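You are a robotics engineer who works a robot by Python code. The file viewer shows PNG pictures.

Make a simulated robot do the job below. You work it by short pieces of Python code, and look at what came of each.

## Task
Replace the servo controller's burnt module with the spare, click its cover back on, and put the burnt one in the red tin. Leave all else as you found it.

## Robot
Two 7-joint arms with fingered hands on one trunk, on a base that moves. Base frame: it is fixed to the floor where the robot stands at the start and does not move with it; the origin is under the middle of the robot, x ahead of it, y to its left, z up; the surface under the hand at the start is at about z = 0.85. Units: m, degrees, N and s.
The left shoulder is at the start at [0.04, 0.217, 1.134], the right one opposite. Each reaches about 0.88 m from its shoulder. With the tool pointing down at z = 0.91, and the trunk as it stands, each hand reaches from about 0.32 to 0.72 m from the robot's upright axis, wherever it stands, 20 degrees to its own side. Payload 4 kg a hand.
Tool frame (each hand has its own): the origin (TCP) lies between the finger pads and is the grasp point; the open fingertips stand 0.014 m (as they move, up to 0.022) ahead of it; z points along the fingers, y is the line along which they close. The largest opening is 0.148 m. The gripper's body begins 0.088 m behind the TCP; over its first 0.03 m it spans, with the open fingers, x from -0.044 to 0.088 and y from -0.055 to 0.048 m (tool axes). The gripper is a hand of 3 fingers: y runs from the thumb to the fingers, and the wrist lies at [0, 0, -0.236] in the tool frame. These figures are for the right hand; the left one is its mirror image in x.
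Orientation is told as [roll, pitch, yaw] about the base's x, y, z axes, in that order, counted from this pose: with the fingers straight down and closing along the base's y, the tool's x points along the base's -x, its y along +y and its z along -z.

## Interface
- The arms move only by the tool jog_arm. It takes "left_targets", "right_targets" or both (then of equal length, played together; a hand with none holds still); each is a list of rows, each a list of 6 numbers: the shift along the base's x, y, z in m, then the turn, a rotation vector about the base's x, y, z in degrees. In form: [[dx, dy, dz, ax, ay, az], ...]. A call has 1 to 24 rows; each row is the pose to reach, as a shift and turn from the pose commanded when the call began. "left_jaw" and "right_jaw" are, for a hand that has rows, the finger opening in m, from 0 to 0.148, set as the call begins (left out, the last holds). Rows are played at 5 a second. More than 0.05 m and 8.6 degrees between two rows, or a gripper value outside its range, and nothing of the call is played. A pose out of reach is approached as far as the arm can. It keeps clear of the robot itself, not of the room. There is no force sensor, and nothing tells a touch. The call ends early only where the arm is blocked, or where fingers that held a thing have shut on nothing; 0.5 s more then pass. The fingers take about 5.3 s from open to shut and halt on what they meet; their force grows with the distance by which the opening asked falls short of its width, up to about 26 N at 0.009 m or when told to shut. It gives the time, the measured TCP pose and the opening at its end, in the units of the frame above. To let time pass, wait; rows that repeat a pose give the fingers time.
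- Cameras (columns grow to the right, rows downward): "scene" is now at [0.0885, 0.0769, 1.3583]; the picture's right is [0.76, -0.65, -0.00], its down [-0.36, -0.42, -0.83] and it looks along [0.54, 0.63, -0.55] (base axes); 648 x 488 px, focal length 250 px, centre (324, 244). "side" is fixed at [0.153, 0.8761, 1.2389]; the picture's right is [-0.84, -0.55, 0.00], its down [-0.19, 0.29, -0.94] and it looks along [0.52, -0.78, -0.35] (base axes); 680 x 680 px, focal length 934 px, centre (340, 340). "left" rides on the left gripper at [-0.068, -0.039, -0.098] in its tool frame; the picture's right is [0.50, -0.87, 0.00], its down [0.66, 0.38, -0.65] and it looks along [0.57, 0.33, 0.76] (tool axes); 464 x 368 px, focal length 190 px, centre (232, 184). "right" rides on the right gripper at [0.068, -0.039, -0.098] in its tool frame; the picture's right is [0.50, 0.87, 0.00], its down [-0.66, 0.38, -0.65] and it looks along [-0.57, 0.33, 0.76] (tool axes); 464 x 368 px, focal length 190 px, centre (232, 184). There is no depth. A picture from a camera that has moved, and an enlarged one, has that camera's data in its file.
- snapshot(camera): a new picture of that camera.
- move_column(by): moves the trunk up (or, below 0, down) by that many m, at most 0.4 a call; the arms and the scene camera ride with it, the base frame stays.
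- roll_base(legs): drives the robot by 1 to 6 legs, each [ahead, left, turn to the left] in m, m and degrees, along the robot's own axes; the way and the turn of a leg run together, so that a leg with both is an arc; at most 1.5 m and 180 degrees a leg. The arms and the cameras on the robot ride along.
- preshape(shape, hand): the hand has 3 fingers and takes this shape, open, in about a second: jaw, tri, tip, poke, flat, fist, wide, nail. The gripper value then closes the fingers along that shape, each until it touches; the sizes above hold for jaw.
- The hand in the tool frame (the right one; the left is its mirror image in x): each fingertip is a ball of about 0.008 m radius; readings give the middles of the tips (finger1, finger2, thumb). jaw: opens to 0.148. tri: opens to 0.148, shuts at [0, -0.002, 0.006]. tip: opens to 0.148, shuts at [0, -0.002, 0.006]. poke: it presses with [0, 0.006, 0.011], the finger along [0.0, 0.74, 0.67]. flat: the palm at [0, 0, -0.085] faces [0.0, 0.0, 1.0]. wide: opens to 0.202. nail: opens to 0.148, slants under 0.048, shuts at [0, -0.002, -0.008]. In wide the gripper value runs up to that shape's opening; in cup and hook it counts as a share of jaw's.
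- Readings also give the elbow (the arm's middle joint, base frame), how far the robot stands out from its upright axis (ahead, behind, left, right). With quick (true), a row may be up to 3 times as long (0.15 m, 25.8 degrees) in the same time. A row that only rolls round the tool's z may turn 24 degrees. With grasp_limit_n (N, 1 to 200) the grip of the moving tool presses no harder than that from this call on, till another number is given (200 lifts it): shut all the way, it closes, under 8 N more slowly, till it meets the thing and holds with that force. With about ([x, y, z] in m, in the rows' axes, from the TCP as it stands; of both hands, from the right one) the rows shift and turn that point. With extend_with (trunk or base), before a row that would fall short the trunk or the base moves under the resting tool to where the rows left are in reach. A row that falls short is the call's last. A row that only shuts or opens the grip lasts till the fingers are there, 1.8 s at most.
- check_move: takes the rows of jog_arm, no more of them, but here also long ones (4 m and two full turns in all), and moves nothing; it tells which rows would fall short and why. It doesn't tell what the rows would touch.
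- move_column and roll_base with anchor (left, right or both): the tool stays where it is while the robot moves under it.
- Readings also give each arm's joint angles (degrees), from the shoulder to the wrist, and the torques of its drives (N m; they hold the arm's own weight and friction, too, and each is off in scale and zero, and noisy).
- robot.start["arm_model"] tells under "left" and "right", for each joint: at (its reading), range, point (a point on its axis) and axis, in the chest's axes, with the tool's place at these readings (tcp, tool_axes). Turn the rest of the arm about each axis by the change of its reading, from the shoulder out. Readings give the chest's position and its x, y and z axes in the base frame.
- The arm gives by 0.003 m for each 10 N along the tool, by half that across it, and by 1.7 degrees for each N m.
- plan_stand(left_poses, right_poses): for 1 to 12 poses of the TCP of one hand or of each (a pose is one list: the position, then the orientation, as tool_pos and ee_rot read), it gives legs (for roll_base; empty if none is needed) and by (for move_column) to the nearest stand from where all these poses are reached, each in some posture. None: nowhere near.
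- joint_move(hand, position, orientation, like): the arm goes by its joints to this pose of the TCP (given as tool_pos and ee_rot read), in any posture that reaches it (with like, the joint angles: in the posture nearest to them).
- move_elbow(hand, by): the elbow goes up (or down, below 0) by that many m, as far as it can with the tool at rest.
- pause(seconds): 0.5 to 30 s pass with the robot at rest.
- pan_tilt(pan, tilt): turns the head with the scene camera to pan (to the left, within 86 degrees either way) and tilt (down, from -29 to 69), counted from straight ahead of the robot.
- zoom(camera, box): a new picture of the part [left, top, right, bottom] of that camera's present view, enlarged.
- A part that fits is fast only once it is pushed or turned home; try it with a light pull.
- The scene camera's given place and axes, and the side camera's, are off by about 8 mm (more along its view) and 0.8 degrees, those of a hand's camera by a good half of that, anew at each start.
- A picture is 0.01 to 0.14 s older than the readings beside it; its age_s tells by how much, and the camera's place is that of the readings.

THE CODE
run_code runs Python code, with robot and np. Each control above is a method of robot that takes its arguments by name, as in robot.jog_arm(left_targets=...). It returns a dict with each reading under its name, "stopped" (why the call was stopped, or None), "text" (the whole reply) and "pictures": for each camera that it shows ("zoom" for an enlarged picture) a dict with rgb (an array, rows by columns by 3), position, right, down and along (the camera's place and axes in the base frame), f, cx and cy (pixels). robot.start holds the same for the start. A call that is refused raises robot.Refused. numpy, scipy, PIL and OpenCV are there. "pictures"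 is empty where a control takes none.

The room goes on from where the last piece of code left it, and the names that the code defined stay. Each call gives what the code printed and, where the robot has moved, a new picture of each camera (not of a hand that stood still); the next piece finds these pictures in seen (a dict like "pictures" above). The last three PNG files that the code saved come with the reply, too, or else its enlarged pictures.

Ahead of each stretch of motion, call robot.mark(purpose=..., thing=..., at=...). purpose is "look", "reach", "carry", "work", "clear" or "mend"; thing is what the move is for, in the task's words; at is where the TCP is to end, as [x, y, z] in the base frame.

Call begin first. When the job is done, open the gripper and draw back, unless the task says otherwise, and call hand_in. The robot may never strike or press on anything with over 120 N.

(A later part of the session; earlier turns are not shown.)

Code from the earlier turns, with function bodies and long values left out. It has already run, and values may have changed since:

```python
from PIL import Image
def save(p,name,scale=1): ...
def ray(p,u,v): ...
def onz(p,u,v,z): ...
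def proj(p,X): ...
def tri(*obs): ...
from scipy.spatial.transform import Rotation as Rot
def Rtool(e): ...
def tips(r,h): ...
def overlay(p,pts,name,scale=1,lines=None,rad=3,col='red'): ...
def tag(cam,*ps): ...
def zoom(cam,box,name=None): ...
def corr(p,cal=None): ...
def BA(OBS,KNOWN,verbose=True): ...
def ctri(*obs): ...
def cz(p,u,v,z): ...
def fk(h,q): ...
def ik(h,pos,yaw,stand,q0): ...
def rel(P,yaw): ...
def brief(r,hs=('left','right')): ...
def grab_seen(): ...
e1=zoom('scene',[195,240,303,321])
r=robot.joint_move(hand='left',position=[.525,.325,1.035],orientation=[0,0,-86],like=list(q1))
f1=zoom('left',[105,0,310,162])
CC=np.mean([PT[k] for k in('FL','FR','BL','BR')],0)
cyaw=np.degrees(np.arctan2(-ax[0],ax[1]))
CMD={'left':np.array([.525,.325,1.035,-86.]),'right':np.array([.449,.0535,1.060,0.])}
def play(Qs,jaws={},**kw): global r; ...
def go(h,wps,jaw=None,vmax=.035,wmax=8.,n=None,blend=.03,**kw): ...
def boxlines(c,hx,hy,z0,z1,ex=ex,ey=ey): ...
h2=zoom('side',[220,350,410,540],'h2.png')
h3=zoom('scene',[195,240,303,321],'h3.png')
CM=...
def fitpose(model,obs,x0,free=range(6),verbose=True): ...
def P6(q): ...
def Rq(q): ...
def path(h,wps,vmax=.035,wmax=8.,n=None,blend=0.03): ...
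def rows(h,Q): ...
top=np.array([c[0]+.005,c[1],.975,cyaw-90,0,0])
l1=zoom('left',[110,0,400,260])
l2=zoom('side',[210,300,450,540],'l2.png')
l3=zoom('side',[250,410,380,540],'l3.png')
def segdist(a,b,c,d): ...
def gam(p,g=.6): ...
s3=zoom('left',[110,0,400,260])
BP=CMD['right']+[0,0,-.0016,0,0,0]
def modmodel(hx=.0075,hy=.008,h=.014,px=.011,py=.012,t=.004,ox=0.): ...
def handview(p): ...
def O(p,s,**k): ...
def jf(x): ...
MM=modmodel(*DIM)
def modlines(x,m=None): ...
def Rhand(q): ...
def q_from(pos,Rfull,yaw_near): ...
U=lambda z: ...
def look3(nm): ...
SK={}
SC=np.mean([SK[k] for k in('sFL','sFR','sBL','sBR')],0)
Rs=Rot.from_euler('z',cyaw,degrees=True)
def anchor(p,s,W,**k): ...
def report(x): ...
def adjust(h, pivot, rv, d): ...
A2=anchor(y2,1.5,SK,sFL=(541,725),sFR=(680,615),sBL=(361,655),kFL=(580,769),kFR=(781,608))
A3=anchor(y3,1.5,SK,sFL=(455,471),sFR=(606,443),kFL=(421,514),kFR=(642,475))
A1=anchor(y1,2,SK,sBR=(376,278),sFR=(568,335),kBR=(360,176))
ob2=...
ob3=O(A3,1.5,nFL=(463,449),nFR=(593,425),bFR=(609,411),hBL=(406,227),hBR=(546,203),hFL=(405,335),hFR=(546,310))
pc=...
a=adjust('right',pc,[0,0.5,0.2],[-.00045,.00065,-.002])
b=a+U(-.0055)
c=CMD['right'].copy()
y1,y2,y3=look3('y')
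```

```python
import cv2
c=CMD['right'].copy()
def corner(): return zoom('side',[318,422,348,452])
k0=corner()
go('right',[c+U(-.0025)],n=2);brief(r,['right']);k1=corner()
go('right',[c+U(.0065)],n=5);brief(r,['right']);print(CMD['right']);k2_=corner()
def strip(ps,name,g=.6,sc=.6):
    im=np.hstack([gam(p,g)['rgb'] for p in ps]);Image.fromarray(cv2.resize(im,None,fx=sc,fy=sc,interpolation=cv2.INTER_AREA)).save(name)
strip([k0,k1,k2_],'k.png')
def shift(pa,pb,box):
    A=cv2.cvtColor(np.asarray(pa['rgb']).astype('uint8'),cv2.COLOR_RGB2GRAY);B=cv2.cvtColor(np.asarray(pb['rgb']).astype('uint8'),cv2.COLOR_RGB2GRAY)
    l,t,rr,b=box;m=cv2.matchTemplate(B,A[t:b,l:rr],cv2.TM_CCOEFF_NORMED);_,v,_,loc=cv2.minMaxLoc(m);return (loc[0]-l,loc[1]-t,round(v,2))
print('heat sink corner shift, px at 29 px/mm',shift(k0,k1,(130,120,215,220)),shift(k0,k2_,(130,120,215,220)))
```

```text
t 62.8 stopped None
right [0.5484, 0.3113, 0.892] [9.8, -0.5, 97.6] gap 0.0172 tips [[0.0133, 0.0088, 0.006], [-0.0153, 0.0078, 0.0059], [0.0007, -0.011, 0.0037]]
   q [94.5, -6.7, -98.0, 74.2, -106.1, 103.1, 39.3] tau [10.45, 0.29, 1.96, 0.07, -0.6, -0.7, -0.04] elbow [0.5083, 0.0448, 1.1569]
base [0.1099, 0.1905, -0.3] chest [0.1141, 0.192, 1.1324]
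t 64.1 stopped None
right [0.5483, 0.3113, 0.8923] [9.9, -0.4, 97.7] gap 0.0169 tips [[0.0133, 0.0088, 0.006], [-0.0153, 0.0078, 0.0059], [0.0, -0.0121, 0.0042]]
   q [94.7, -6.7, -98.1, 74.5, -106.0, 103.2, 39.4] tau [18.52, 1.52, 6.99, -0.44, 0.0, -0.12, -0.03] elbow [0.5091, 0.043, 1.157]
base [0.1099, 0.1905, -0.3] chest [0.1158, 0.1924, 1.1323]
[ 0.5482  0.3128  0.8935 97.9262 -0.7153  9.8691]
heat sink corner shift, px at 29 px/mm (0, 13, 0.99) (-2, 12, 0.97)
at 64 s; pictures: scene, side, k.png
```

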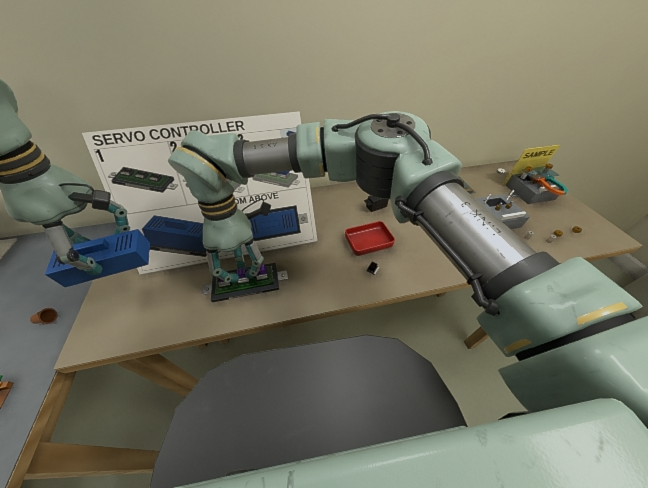

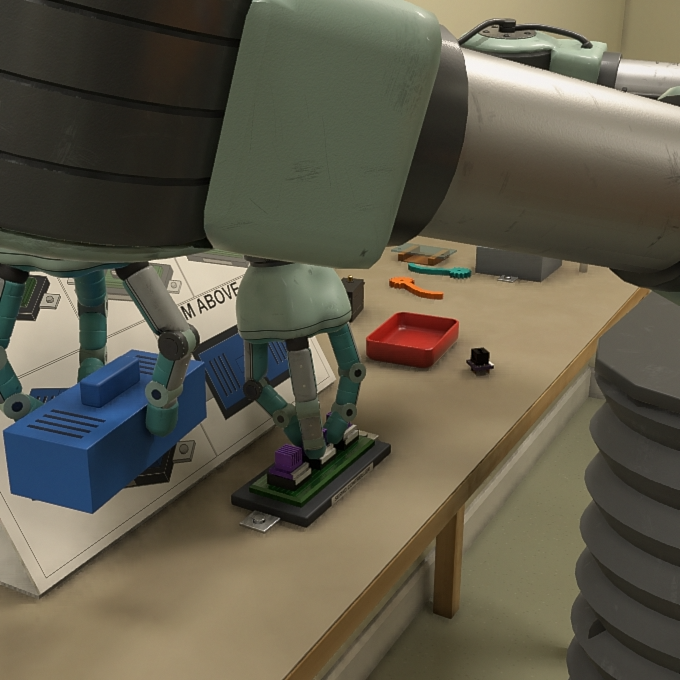

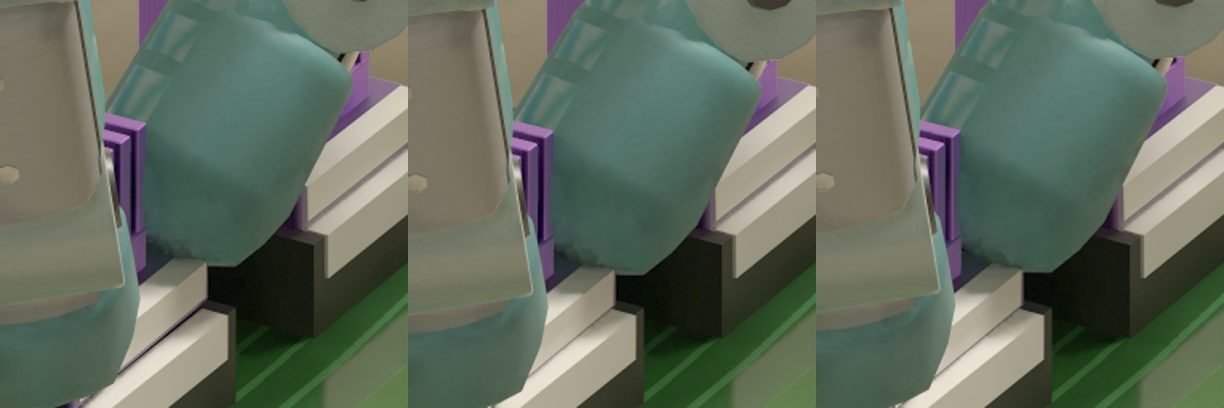

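```python
c=CMD['right'].copy()
robot.mark(purpose='clear',thing='spare module',at=list(map(float,(c+U(.04))[:3])))
go('right',[c+U(-.0015)],n=1,jaw=.025);brief(r,['right'])
y1,y2,y3=look3('y')
```

```text
t 64.9 stopped None
right [0.5476, 0.312, 0.8922] [9.8, -0.4, 97.8] gap 0.0255 tips [[0.0184, 0.0103, 0.0059], [-0.018, 0.0095, 0.0053], [0.0, -0.0206, 0.0054]]
   q [94.7, -6.6, -98.0, 74.8, -106.0, 103.0, 39.7] tau [16.71, 1.32, 6.09, -1.29, -0.08, 0.09, -0.12] elbow [0.5091, 0.043, 1.157]
base [0.1099, 0.1905, -0.3] chest [0.1156, 0.1927, 1.1324]
at 65 s; pictures: scene, right, side, y1.png, y2.png, y3.png
```

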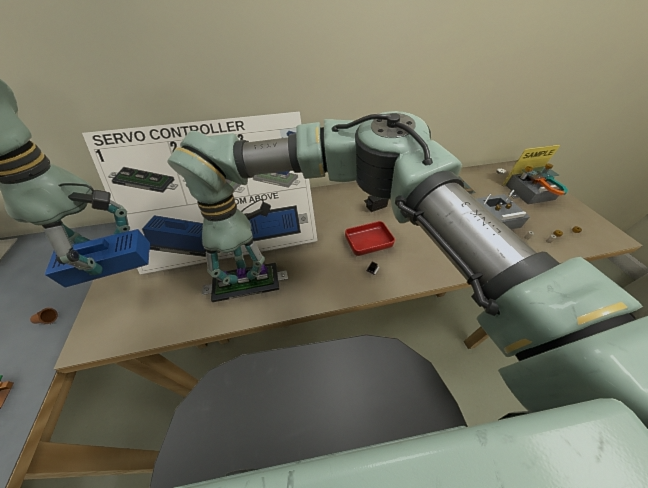

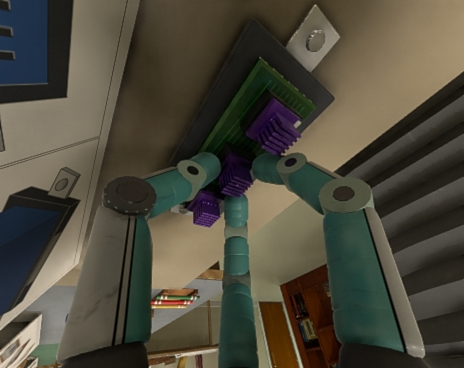

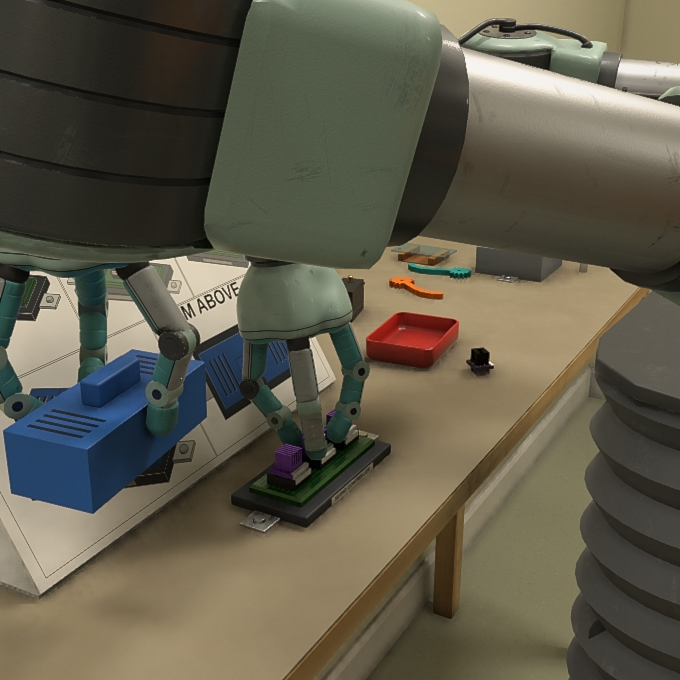

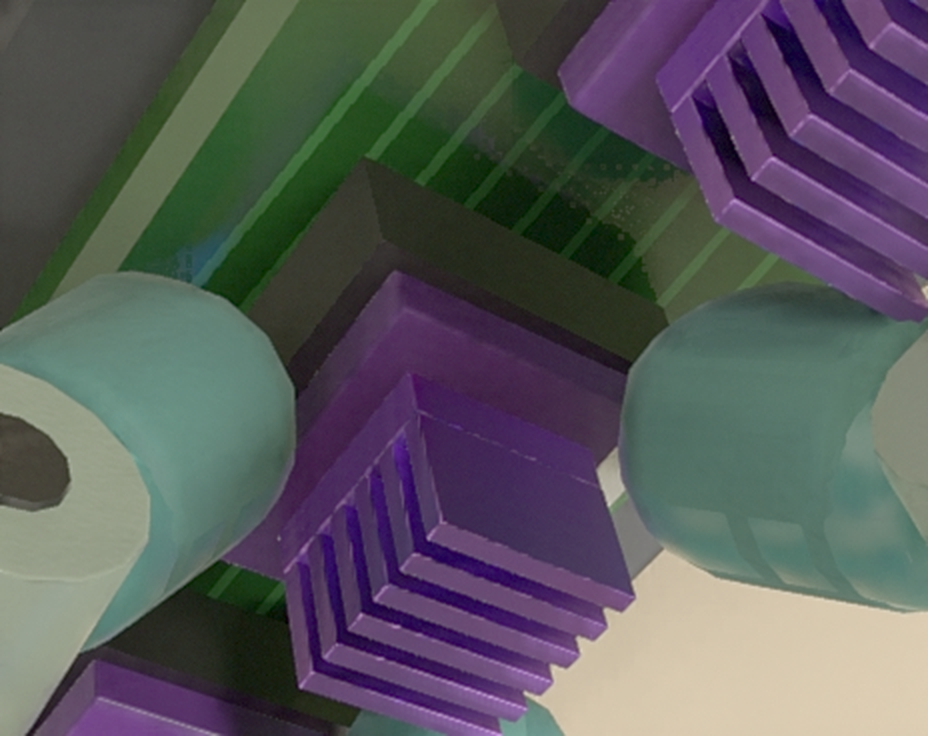

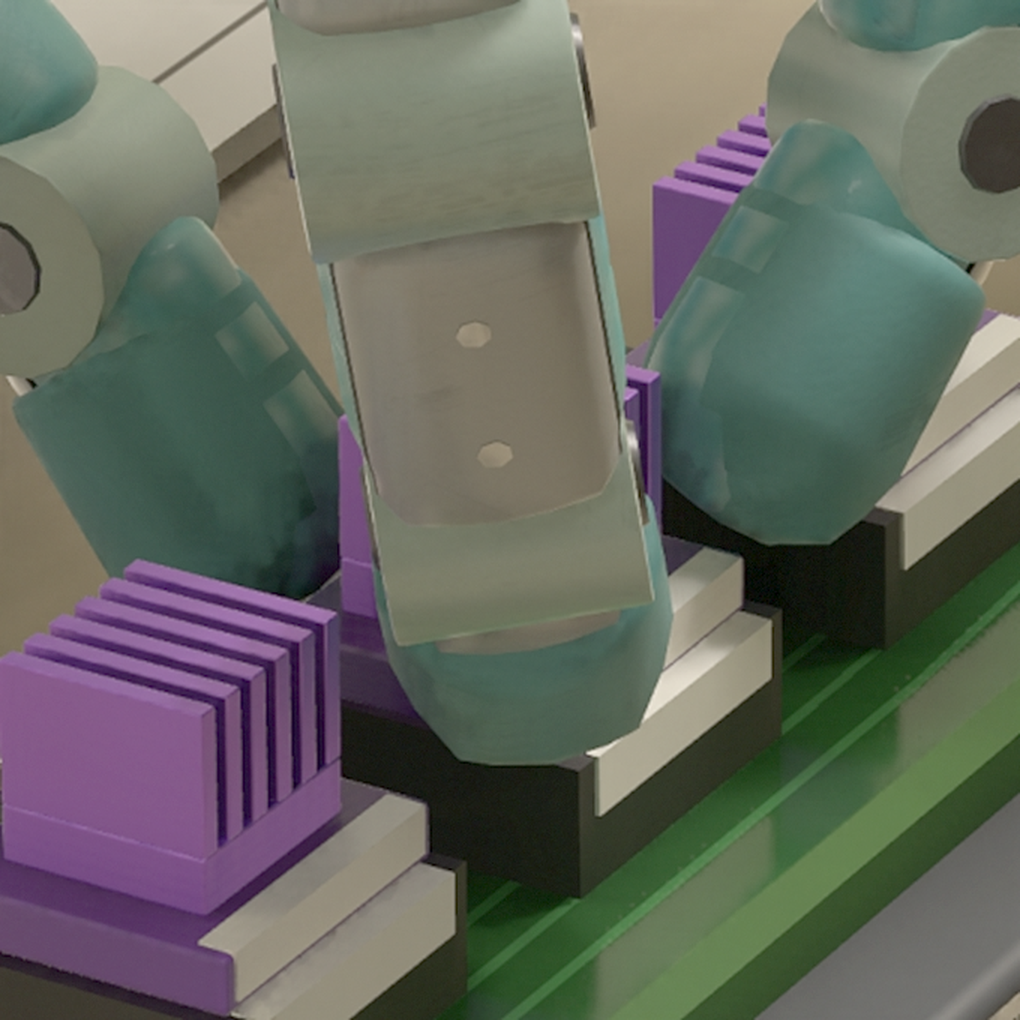

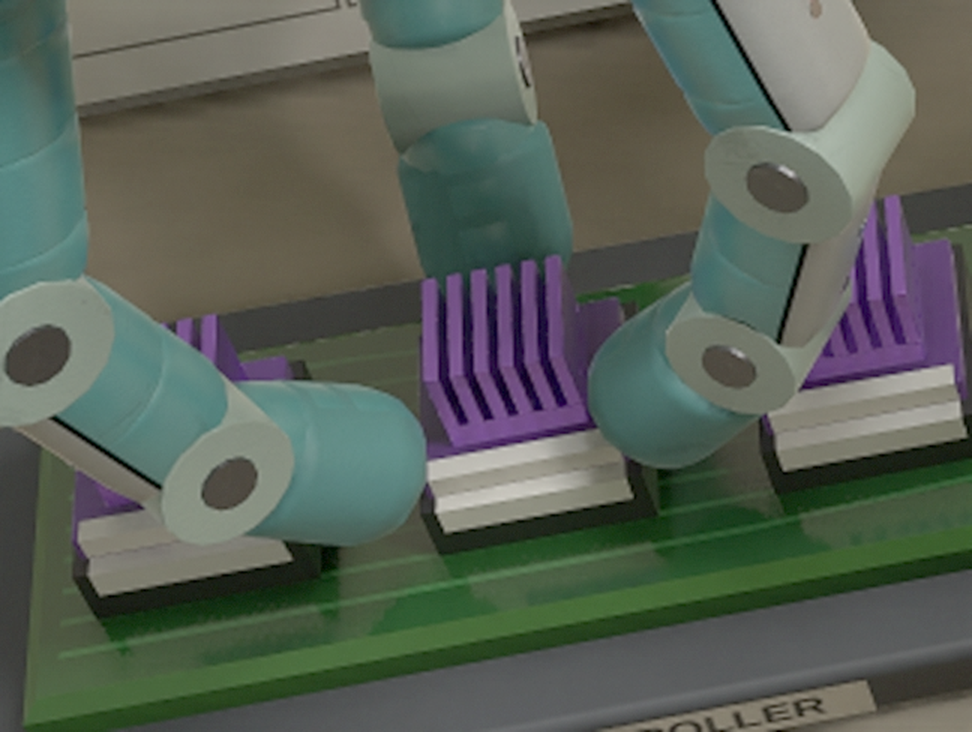

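```python
aa=zoom('left',[110,0,400,260]);save(aa,'aa.png',2)
print(shift(s3,aa,(185,30,230,75)),shift(s3,aa,(60,130,105,175)),shift(s3,aa,(300,280,340,315)))
oL2=O(l2,1,FL=(277,184),BL=(94,142),FR=(492,36),BR=(330,5),FLb=(275,327),BLb=(98,284),FRb=(487,166))
oL1=O(l1,2,FR=(409,95),BR=(137,309),FL=(652,603),BL=(474,669))
oL1b=O(l1,2,FR=(417,93),BR=(141,309),FL=(657,600),BL=(478,668))
oS2=O(h2,1,FL=(296,407),FR=(574,187),BL=(79,347),BR=(380,143),FLb=(296,573),BLb=(85,511),FRb=(571,340))
oS3=O(e1,1,FL=(77,282),FR=(461,210),BL=(88,153),BR=(450,91),FLb=(113,341),FRb=(480,271))
oS1=O(f1,2,FL=(678,621),FR=(420,138),BL=(522,698),BR=(227,286))
xc0=[*CC,0,0,cyaw]
print('seated');seatC=fitpose(CM,oS2+oS3,xc0);fitpose(CM,oS2+oS1,xc0);fitpose(CM,oS1,xc0)
print('lifted');xa=fitpose(CM,oL2,xc0);xb=fitpose(CM,oL1+oL2,xc0);xl=fitpose(CM,oL1,xb);xl2=fitpose(CM,oL1b,xb);print(top)
```

```text
(0, 0, 0.99) (0, 0, 0.95) (0, 0, 1.0)
seated
fit [ 0.5459  0.3139  0.9011  0.1655 -0.2325  3.8793] res mm [-0.5 -0.1 -0.2  0.3  0.2  0.1 -0.5  0.1 -0.1 -0.1  0.2 -0.5 -0.1 -0.8
 -0.2 -0.   0.5  0.4 -0.1  0.1 -0.3  0.2  0.8  0.2 -0.4  0.6]
fit [ 0.5459  0.3137  0.9009  0.1565 -0.2805  3.8594] res mm [-0.4  0.1 -0.1  0.5  0.2  0.2 -0.4  0.2 -0.   0.   0.3 -0.4 -0.1 -0.7
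  0.1 -0.1 -0.  -0.4 -0.1  0.3  0.4 -0.1]
fit [ 0.5458  0.3139  0.9017 -0.9533  0.226   3.7039] res mm [ 0.   0.   0.  -0.2 -0.1 -0.   0.1  0.2]
lifted
fit [ 0.5391  0.318   0.9851 -0.0503 -1.5753  5.8328] res mm [ 0.   0.1  0.1  0.3  0.3  0.4 -0.5  0.3  0.2  0.1 -0.4 -0.5  0.3 -0.6]
fit [ 0.5417  0.315   0.9833 -0.4421 -1.5335  5.8149] res mm [ 0.6 -1.5 -0.7 -0.7  0.9  0.8 -0.   0.6 -0.4  0.6 -0.   0.9 -0.4  0.4
 -0.9  0.4 -0.1  0.3 -0.3 -0.2 -0.3 -0.9]
fit [ 0.5424  0.316   0.9815 -0.2276 -1.8455  6.1296] res mm [-0.  -0.1  0.1  0.1  0.1 -0.  -0.1  0. ]
fit [ 0.5411  0.3162  0.9817 -0.6852 -2.2701  6.255 ] res mm [-0.  -0.2  0.1  0.1 -0.1  0.1  0.  -0. ]
[  0.5577   0.3142   0.975  -86.1554   0.       0.    ]
at 65 s; pictures: aa.png
```

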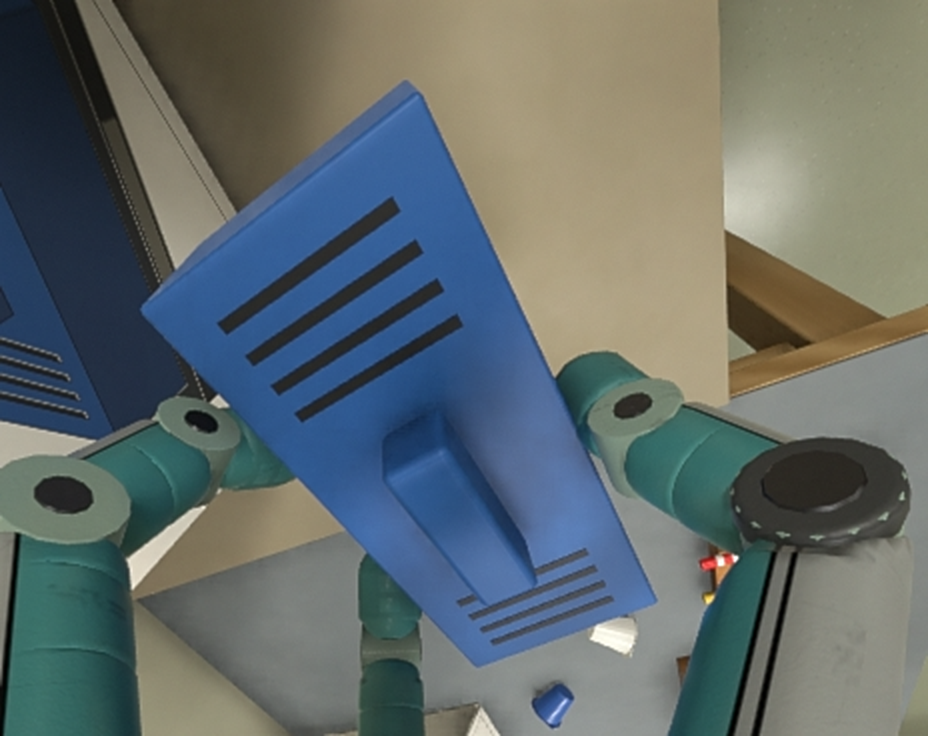

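```python
Re=lambda x:Rot.from_euler('xyz',x[3:],degrees=True)
xnow=np.array([.5406,.3148,.9831,-.5,-2.0,5.95])
def to_seat(qcmd,xn,xs):
    dR=Re(xs)*Re(xn).inv();return q_from(xs[:3]+dR.apply(qcmd[:3]-xn[:3]),dR*Rq(qcmd),qcmd[3])
LS=to_seat(top,xnow,seatC);print(LS)
c=CMD['right'].copy()
QR=path('right',[c+U(.06),BP+U(.085),BP+U(.03)],vmax=.03,blend=.03);n=len(QR)
QL=path('left',[LS+U(.09),LS+U(.048)],n=n-4,blend=.035);QL=np.vstack([[CMD['left']]*4,QL])
print(n,robot.check_move(left_targets=rows('left',QL),right_targets=rows('right',QR))['text'])
print(np.round(QL[:,1]-QR[:,1],2))
robot.mark(purpose='carry',thing="servo controller's cover",at=list(map(float,LS[:3])))
play({'left':QL,'right':QR});brief(r)
def lookC(nm):
    a=zoom('side',[220,330,420,530]);save(gam(a,.7),nm+'1.png',1.5)
    b=zoom('scene',[190,230,298,311]);save(gam(b,.7),nm+'2.png',1.5)
    return a,b
ab1,ab2=lookC('ab')
ab3=zoom('side',[250,410,380,540]);strip([l3,ab3],'ab3.png',.7,1)
```

```text
[  0.5627   0.3128   0.8925 -88.2131   0.5441   1.8085]
15 every row is in reach
left fingertips at the last pose, as now bent (base frame): [[0.582, 0.289, 0.937], [0.579, 0.338, 0.938], [0.514, 0.311, 0.937]]
right fingertips at the last pose, as now bent (base frame): [[0.537, 0.0, 0.896], [0.509, 0.023, 0.896], [0.543, 0.035, 0.896]]
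[0.22 0.22 0.23 0.26 0.28 0.29 0.29 0.29 0.29 0.29 0.3  0.3  0.3  0.29
 0.29]
t 69.3 stopped None
left [0.5637, 0.3123, 0.943] [-1.8, 0.6, -87.9] gap 0.0662 tips [[-0.0246, 0.0183, 0.0045], [0.0252, 0.0169, 0.0039], [-0.0001, -0.049, 0.0062]]
   q [101.9, 31.7, -97.6, 108.6, -112.2, 104.5, -135.0] tau [17.59, -0.04, 6.19, -1.33, 0.31, 0.11, 0.02] elbow [0.4691, 0.5717, 1.1967]
right [0.5299, 0.0175, 0.9026] [0.3, 0.1, 139.7] gap 0.0256 tips [[0.0184, 0.0103, 0.0059], [-0.018, 0.0109, 0.0056], [0.0, -0.0206, 0.0054]]
   q [102.8, 40.4, -105.6, 120.6, -113.8, 94.7, 0.2] tau [13.87, -0.34, 6.26, -0.92, -0.26, -0.04, -0.03] elbow [0.441, -0.2421, 1.1922]
base [0.1099, 0.1905, -0.3] chest [0.115, 0.1899, 1.1333]
at 69 s; pictures: scene, right, left, side, ab1.png, ab2.png, ab3.png
```

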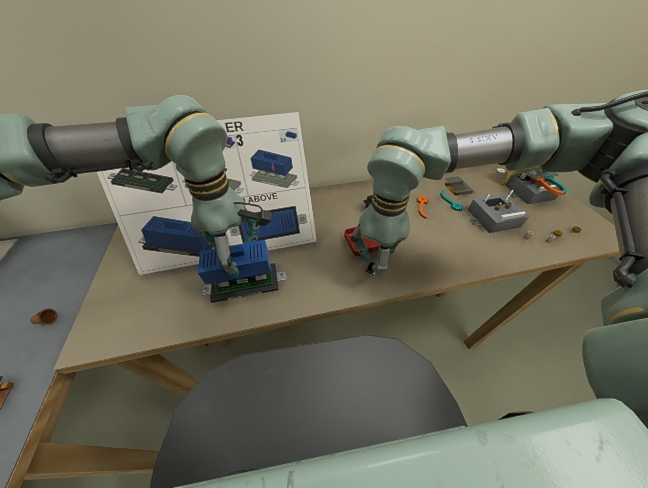

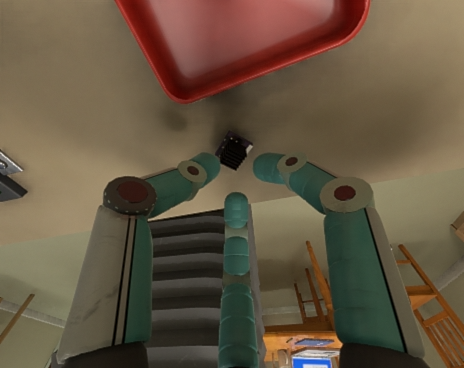

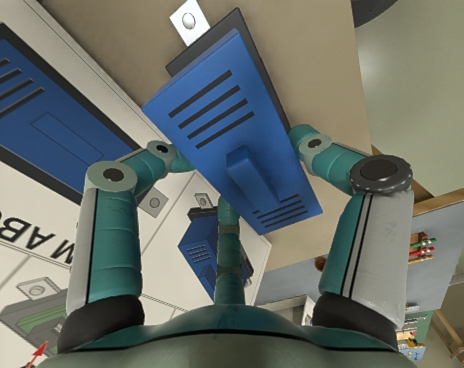

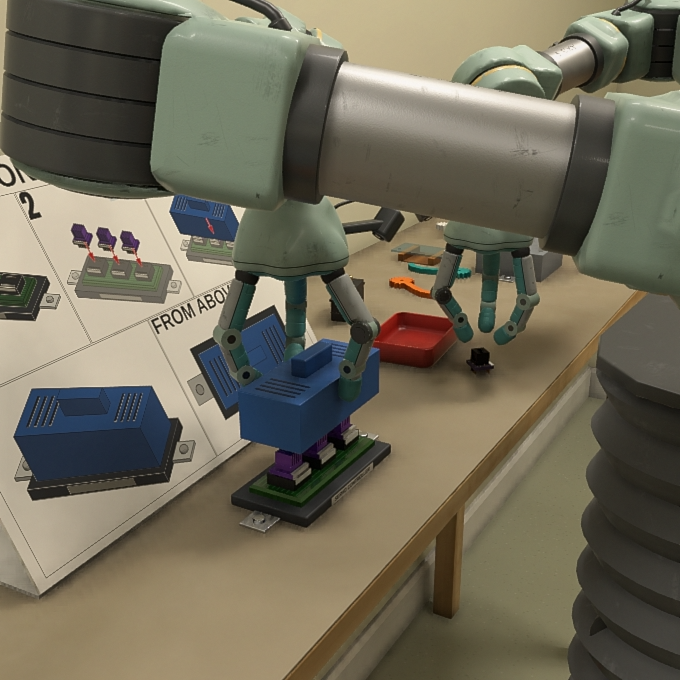

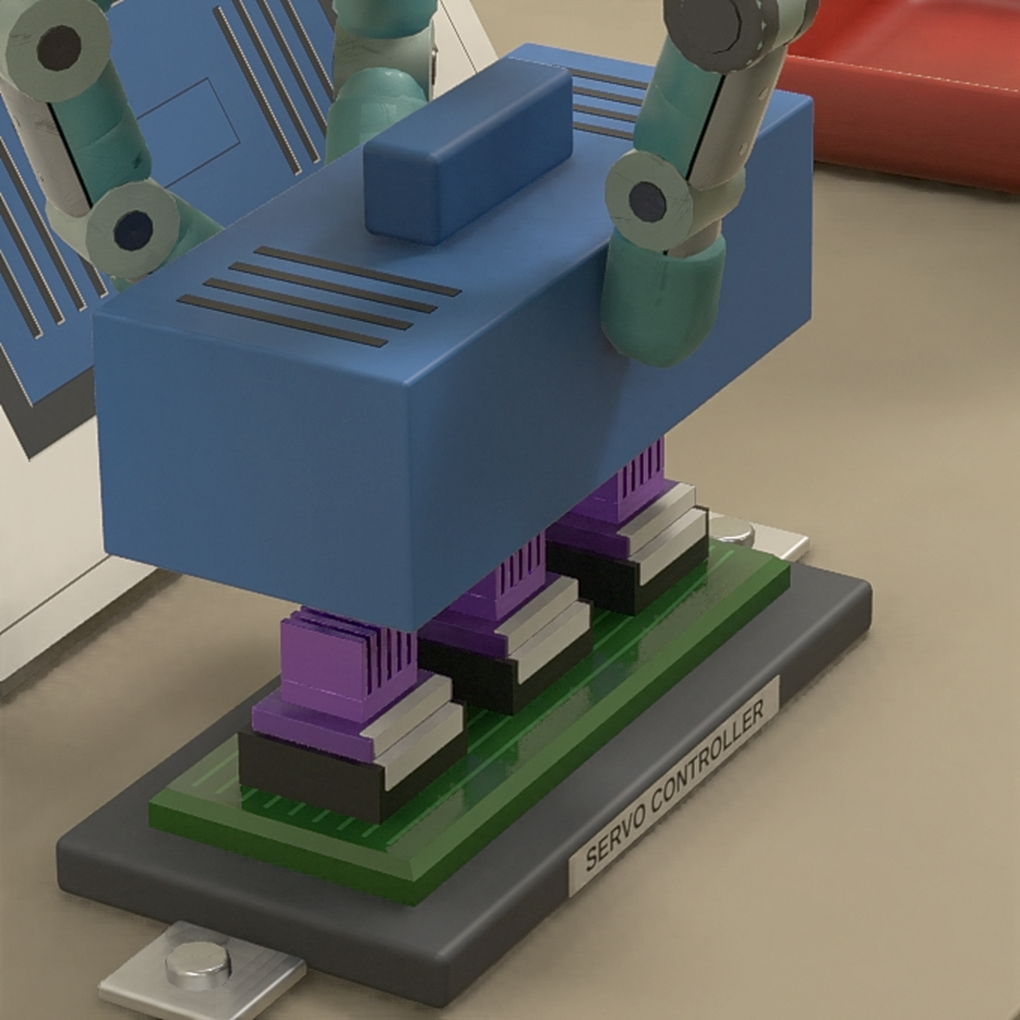

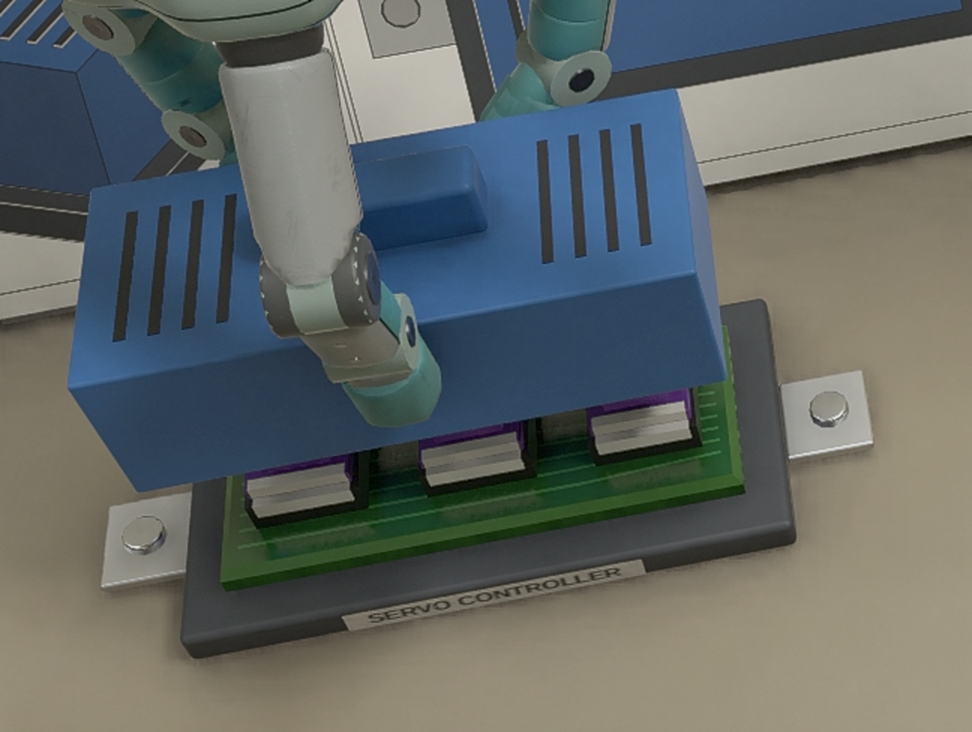

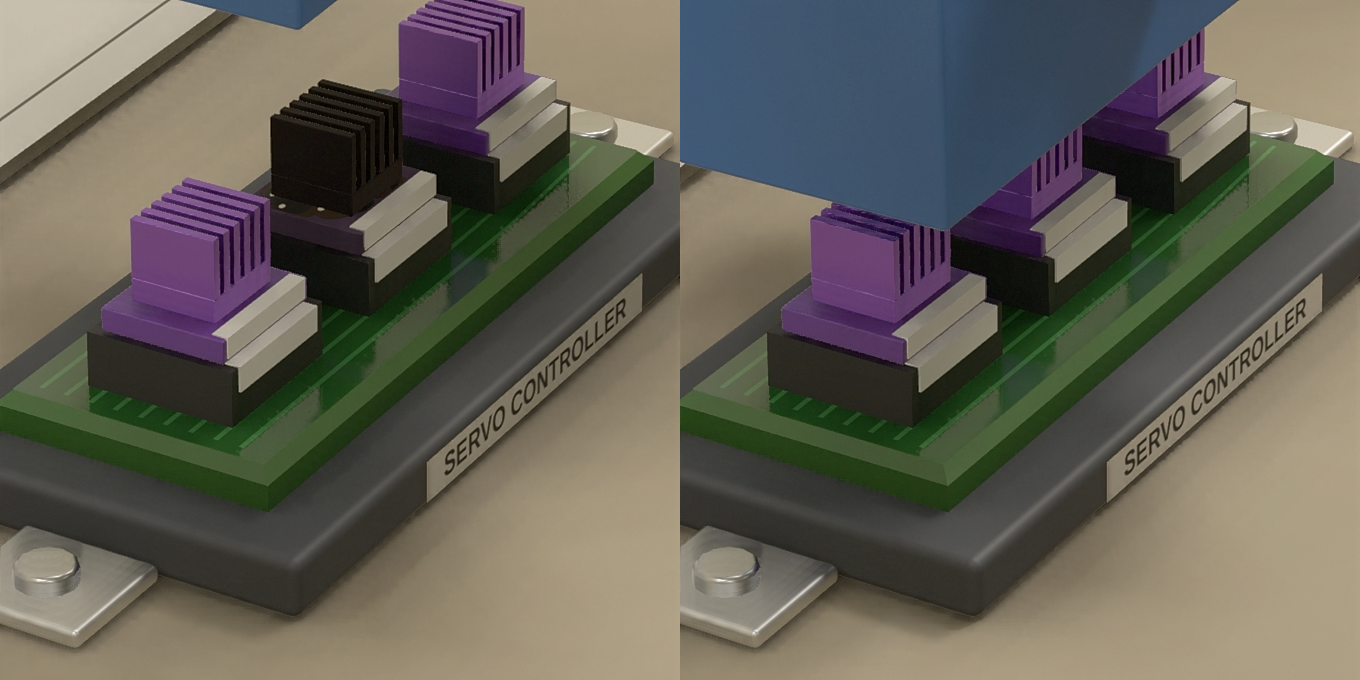

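```python
TAB={k:cz(e1,*v,.852) for k,v in dict(a=(549,185),b=(555,234),c=(42,331),d=(47,276)).items()}
B2=anchor(ab2,1.5,TAB,a=(863,371),b=(873,444),c=(102,587),d=(109,506))
ob=O(ab1,1.5,FL=(408,384),BL=(93,314),FR=(813,96),BR=(524,43),FLb=(413,632),BLb=(105,551),FRb=(811,318))+O(B2,1.5,FL=(68,388),FR=(695,272),BL=(91,189),BR=(677,88),FLb=(137,492),FRb=(727,379))
xn=fitpose(CM,ob,xc0);print((xn-seatC)*[1000,1000,1000,1,1,1])
LS=to_seat(CMD['left'],xn,seatC);print(LS)
assert np.abs((xn-seatC)[:2]).max()<.005
go('left',[LS+U(.036),LS+U(.011)],vmax=.012,blend=.008);brief(r,['left'])
ac1,ac2=lookC('ac')
```

```text
scene shift px [-0.3 -0.2] spread 1.7
fit [ 0.5473  0.3145  0.9499 -0.4374  0.2415  4.2157] res mm [-0.4 -0.2 -0.  -0.5 -0.5  0.   0.2 -0.1 -0.1 -0.3  0.1 -0.  -0.3 -0.3
  0.2  0.2 -0.1  0.1  0.3  0.5 -0.5  0.5  0.5  0.2 -0.3  0.2]
[ 1.354   0.6154 48.7455 -0.6029  0.474   0.3364]
[  0.5614   0.3122   0.8919 -88.5374   1.1881   1.3733]
t 70.9 stopped None
left [0.5623, 0.3121, 0.9048] [-1.3, 1.0, -88.4] gap 0.0662 tips [[-0.0246, 0.0183, 0.0045], [0.0252, 0.0169, 0.0039], [-0.0001, -0.049, 0.0062]]
   q [98.1, 31.4, -99.4, 109.9, -115.7, 101.2, -132.2] tau [17.01, -0.19, 6.2, -0.66, 0.21, 0.01, 0.09] elbow [0.4757, 0.5726, 1.1729]
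base [0.1099, 0.1905, -0.3] chest [0.115, 0.1898, 1.1333]
at 71 s; pictures: scene, left, side, ac1.png, ac2.png
```

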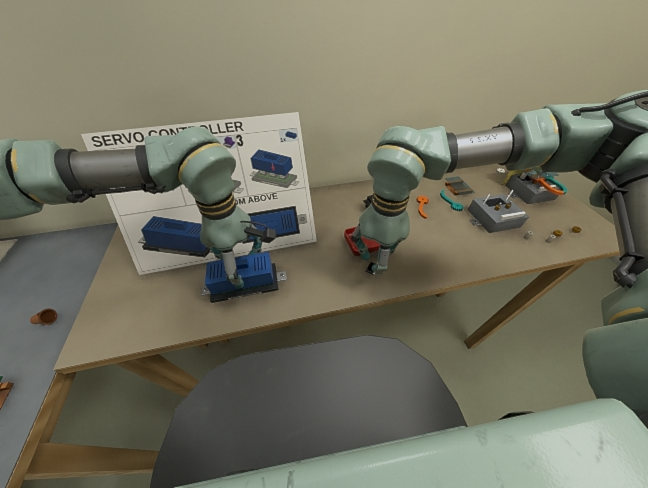

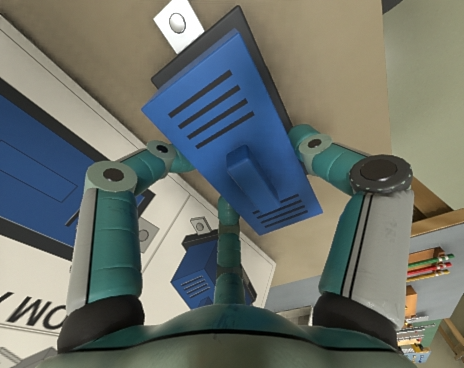

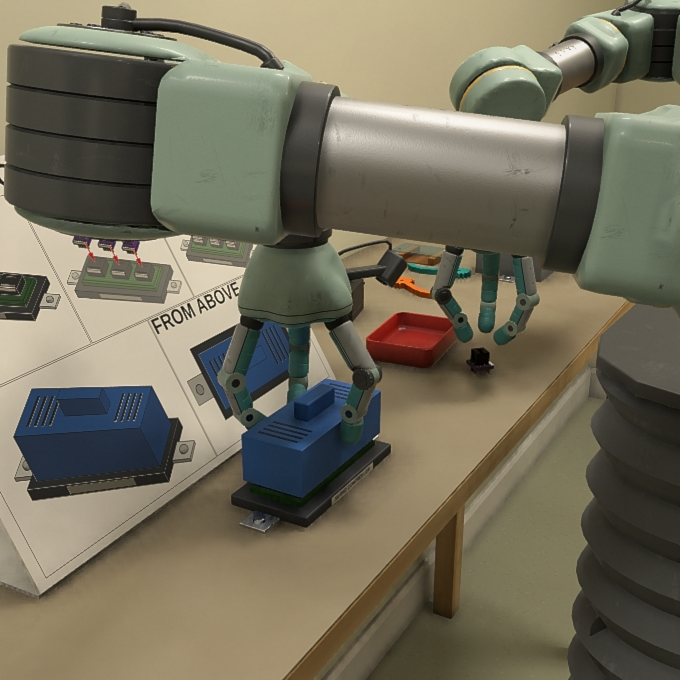

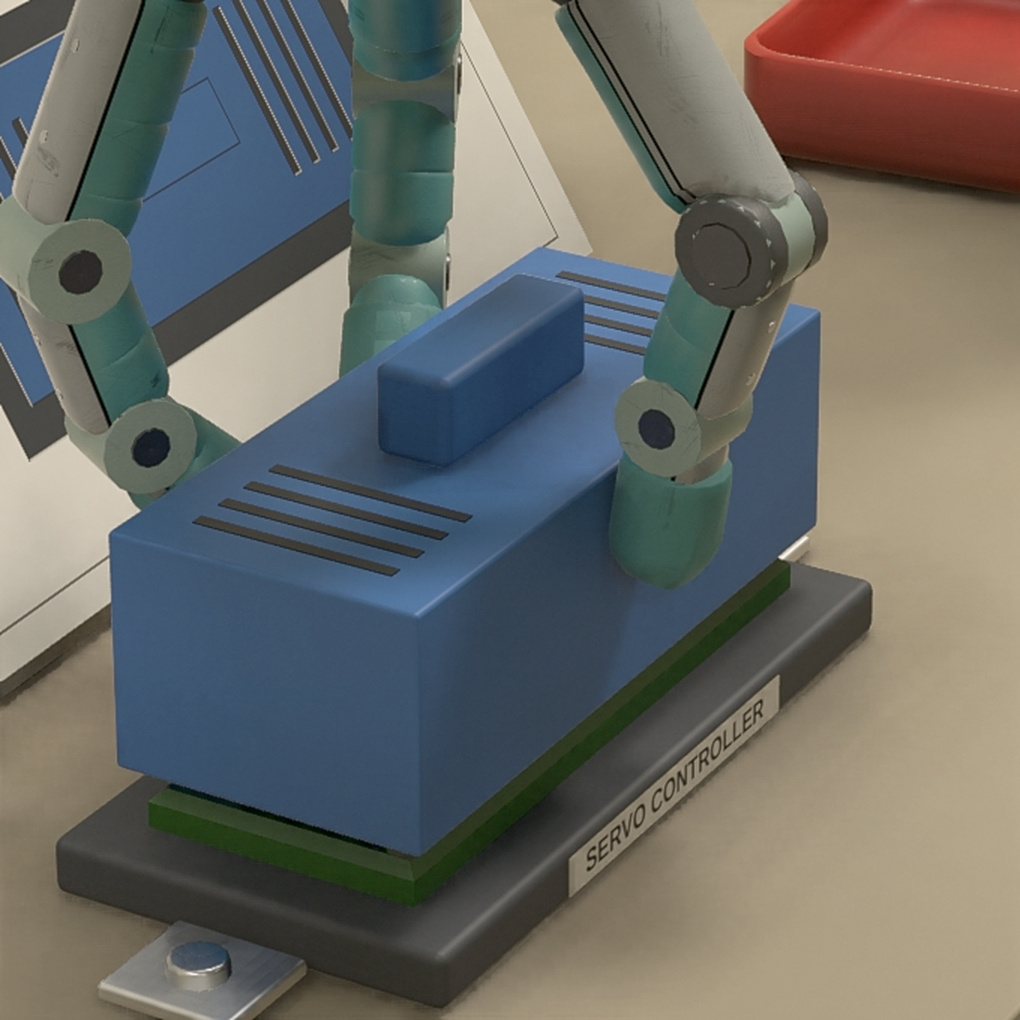

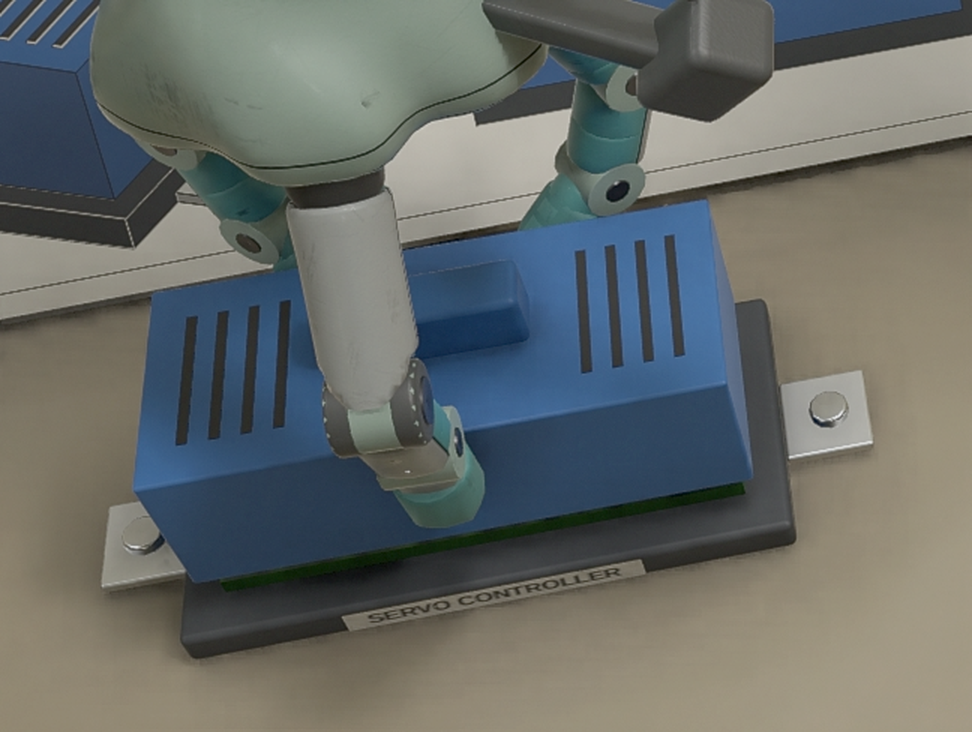

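```python
B2=anchor(ac2,1.5,TAB,a=(863,371),b=(873,444),c=(102,587),d=(109,506))
ob=O(ac1,1.5,FL=(417,615),BL=(110,534),FR=(819,310),BR=(539,247),FLb=(419,858),BLb=(119,765),FRb=(816,527))+O(B2,1.5,FL=(135,490),FR=(725,384),BL=(152,294),BR=(708,199),FLb=(194,583),FRb=(753,477))
xn=fitpose(CM,ob,xc0);print((xn-seatC)*[1000,1000,1000,1,1,1])
LS=to_seat(CMD['left'],xn,seatC);print(LS)
assert np.abs((xn-seatC)[:2]).max()<.0012
robot.mark(purpose='work',thing="servo controller's cover",at=list(map(float,LS[:3])))
go('left',[LS+U(.007),LS+U(-.004)],vmax=.003,blend=.002);brief(r,['left'])
ad1=zoom('side',[220,350,410,540]);strip([h2,ad1],'ad1.png',.7,1)
ad2=zoom('scene',[195,240,303,321]);strip([h3,ad2],'ad2.png',.7,1)
def cshift(p): return [shift(h2,p,b) for b in [(276,545,316,590),(70,490,110,530),(550,318,590,355),(555,175,590,205)]]
print(cshift(ad1))
```

```text
scene shift px [ 0.2 -0.2] spread 1.7
fit [ 0.5458  0.3139  0.9121  0.0479 -0.4122  3.7524] res mm [-0.1  0.2  0.1 -0.2 -0.   0.2  0.1  0.1  0.1 -0.4  0.  -0.  -0.3 -0.4
 -0.1  0.1  0.1 -0.2  0.3  0.1 -0.5  0.5  0.4 -0.2 -0.4  0.1]
[-0.1356  0.0253 10.9278 -0.1176 -0.1797 -0.1269]
[  0.5615   0.3122   0.8919 -88.4105   1.2902   1.5631]
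t 73.1 stopped None
left [0.5628, 0.3115, 0.8932] [-1.5, 1.3, -88.2] gap 0.0665 tips [[-0.0246, 0.0183, 0.0045], [0.0247, 0.0161, 0.0036], [-0.0001, -0.049, 0.0062]]
   q [97.0, 31.0, -100.1, 109.3, -116.4, 100.5, -131.8] tau [12.99, -0.47, 3.61, -0.55, 0.52, -0.12, 0.08] elbow [0.4781, 0.5663, 1.1671]
base [0.1099, 0.1905, -0.3] chest [0.1152, 0.1879, 1.1335]
[(-1, -3, 0.91), (2, -2, 0.93), (-1, 0, 0.98), (37, 149, 0.97)]
at 73 s; pictures: scene, left, side, ad1.png, ad2.png
```

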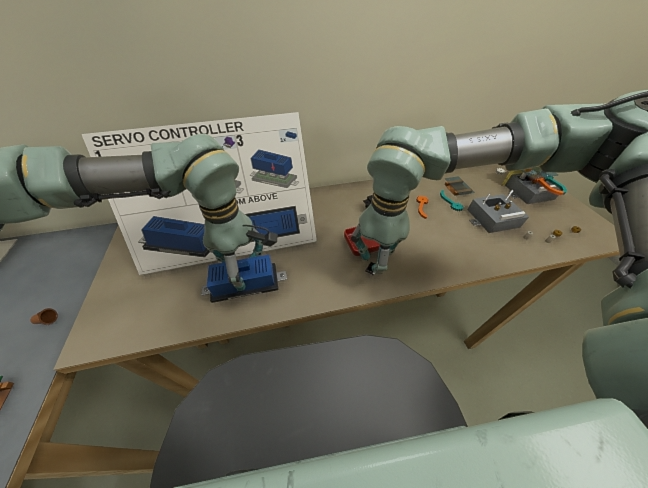

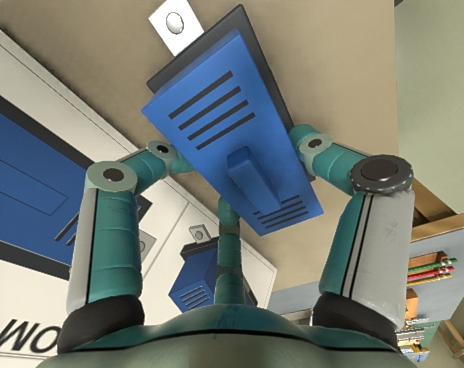

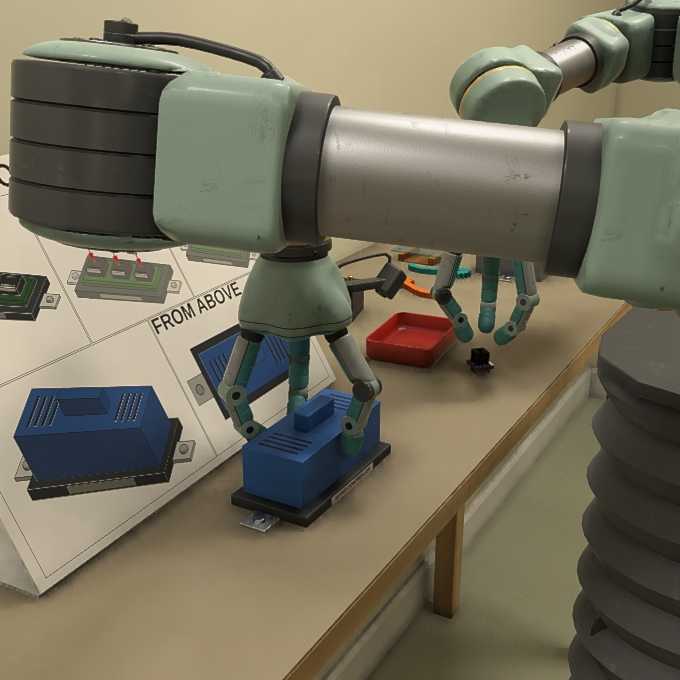

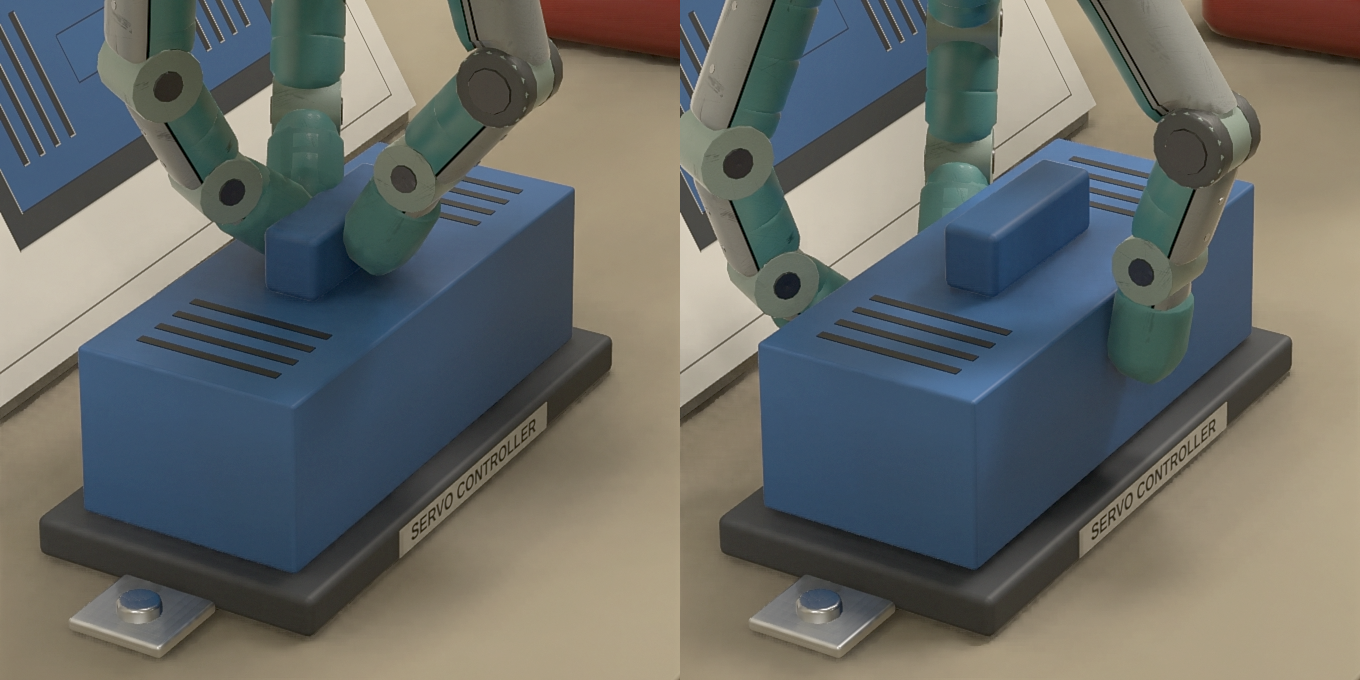

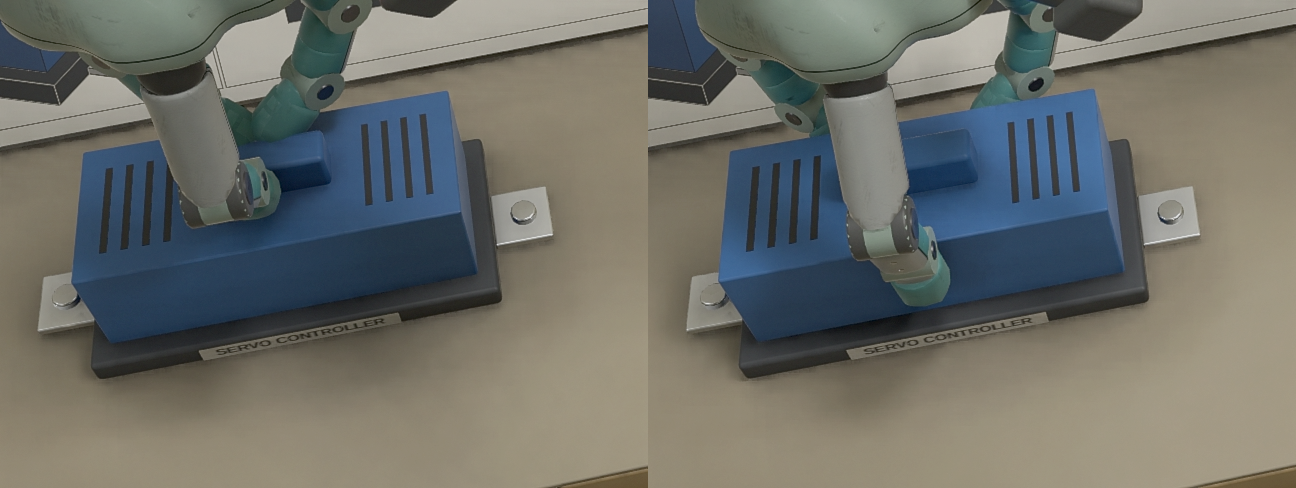

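```python
def cshift(p): return [shift(h2,p,b) for b in [(130,292,340,385),(276,545,316,590),(70,490,110,530)]]
print(cshift(ad1))
go('left',[LS+U(-.008)],vmax=.002);brief(r,['left'])
ae1=zoom('side',[220,350,410,540]);strip([h2,ae1],'ae1.png',.7,1)
print(cshift(ae1))
```

```text
[(36, -29, 0.72), (-1, -3, 0.91), (2, -2, 0.93)]
t 74.1 stopped None
left [0.5626, 0.3124, 0.8918] [-1.8, 1.2, -88.3] gap 0.0668 tips [[-0.0227, 0.0181, 0.0045], [0.0247, 0.0161, 0.0036], [-0.0001, -0.049, 0.0062]]
   q [96.8, 31.0, -100.1, 109.1, -116.4, 100.3, -132.0] tau [11.08, -0.82, 2.45, 0.07, 0.29, -0.34, 0.16] elbow [0.4763, 0.5686, 1.1671]
base [0.1099, 0.1905, -0.3] chest [0.1148, 0.1879, 1.1335]
[(34, -25, 0.72), (-2, -1, 0.8), (0, 0, 0.95)]
at 74 s; pictures: scene, side, ae1.png
```

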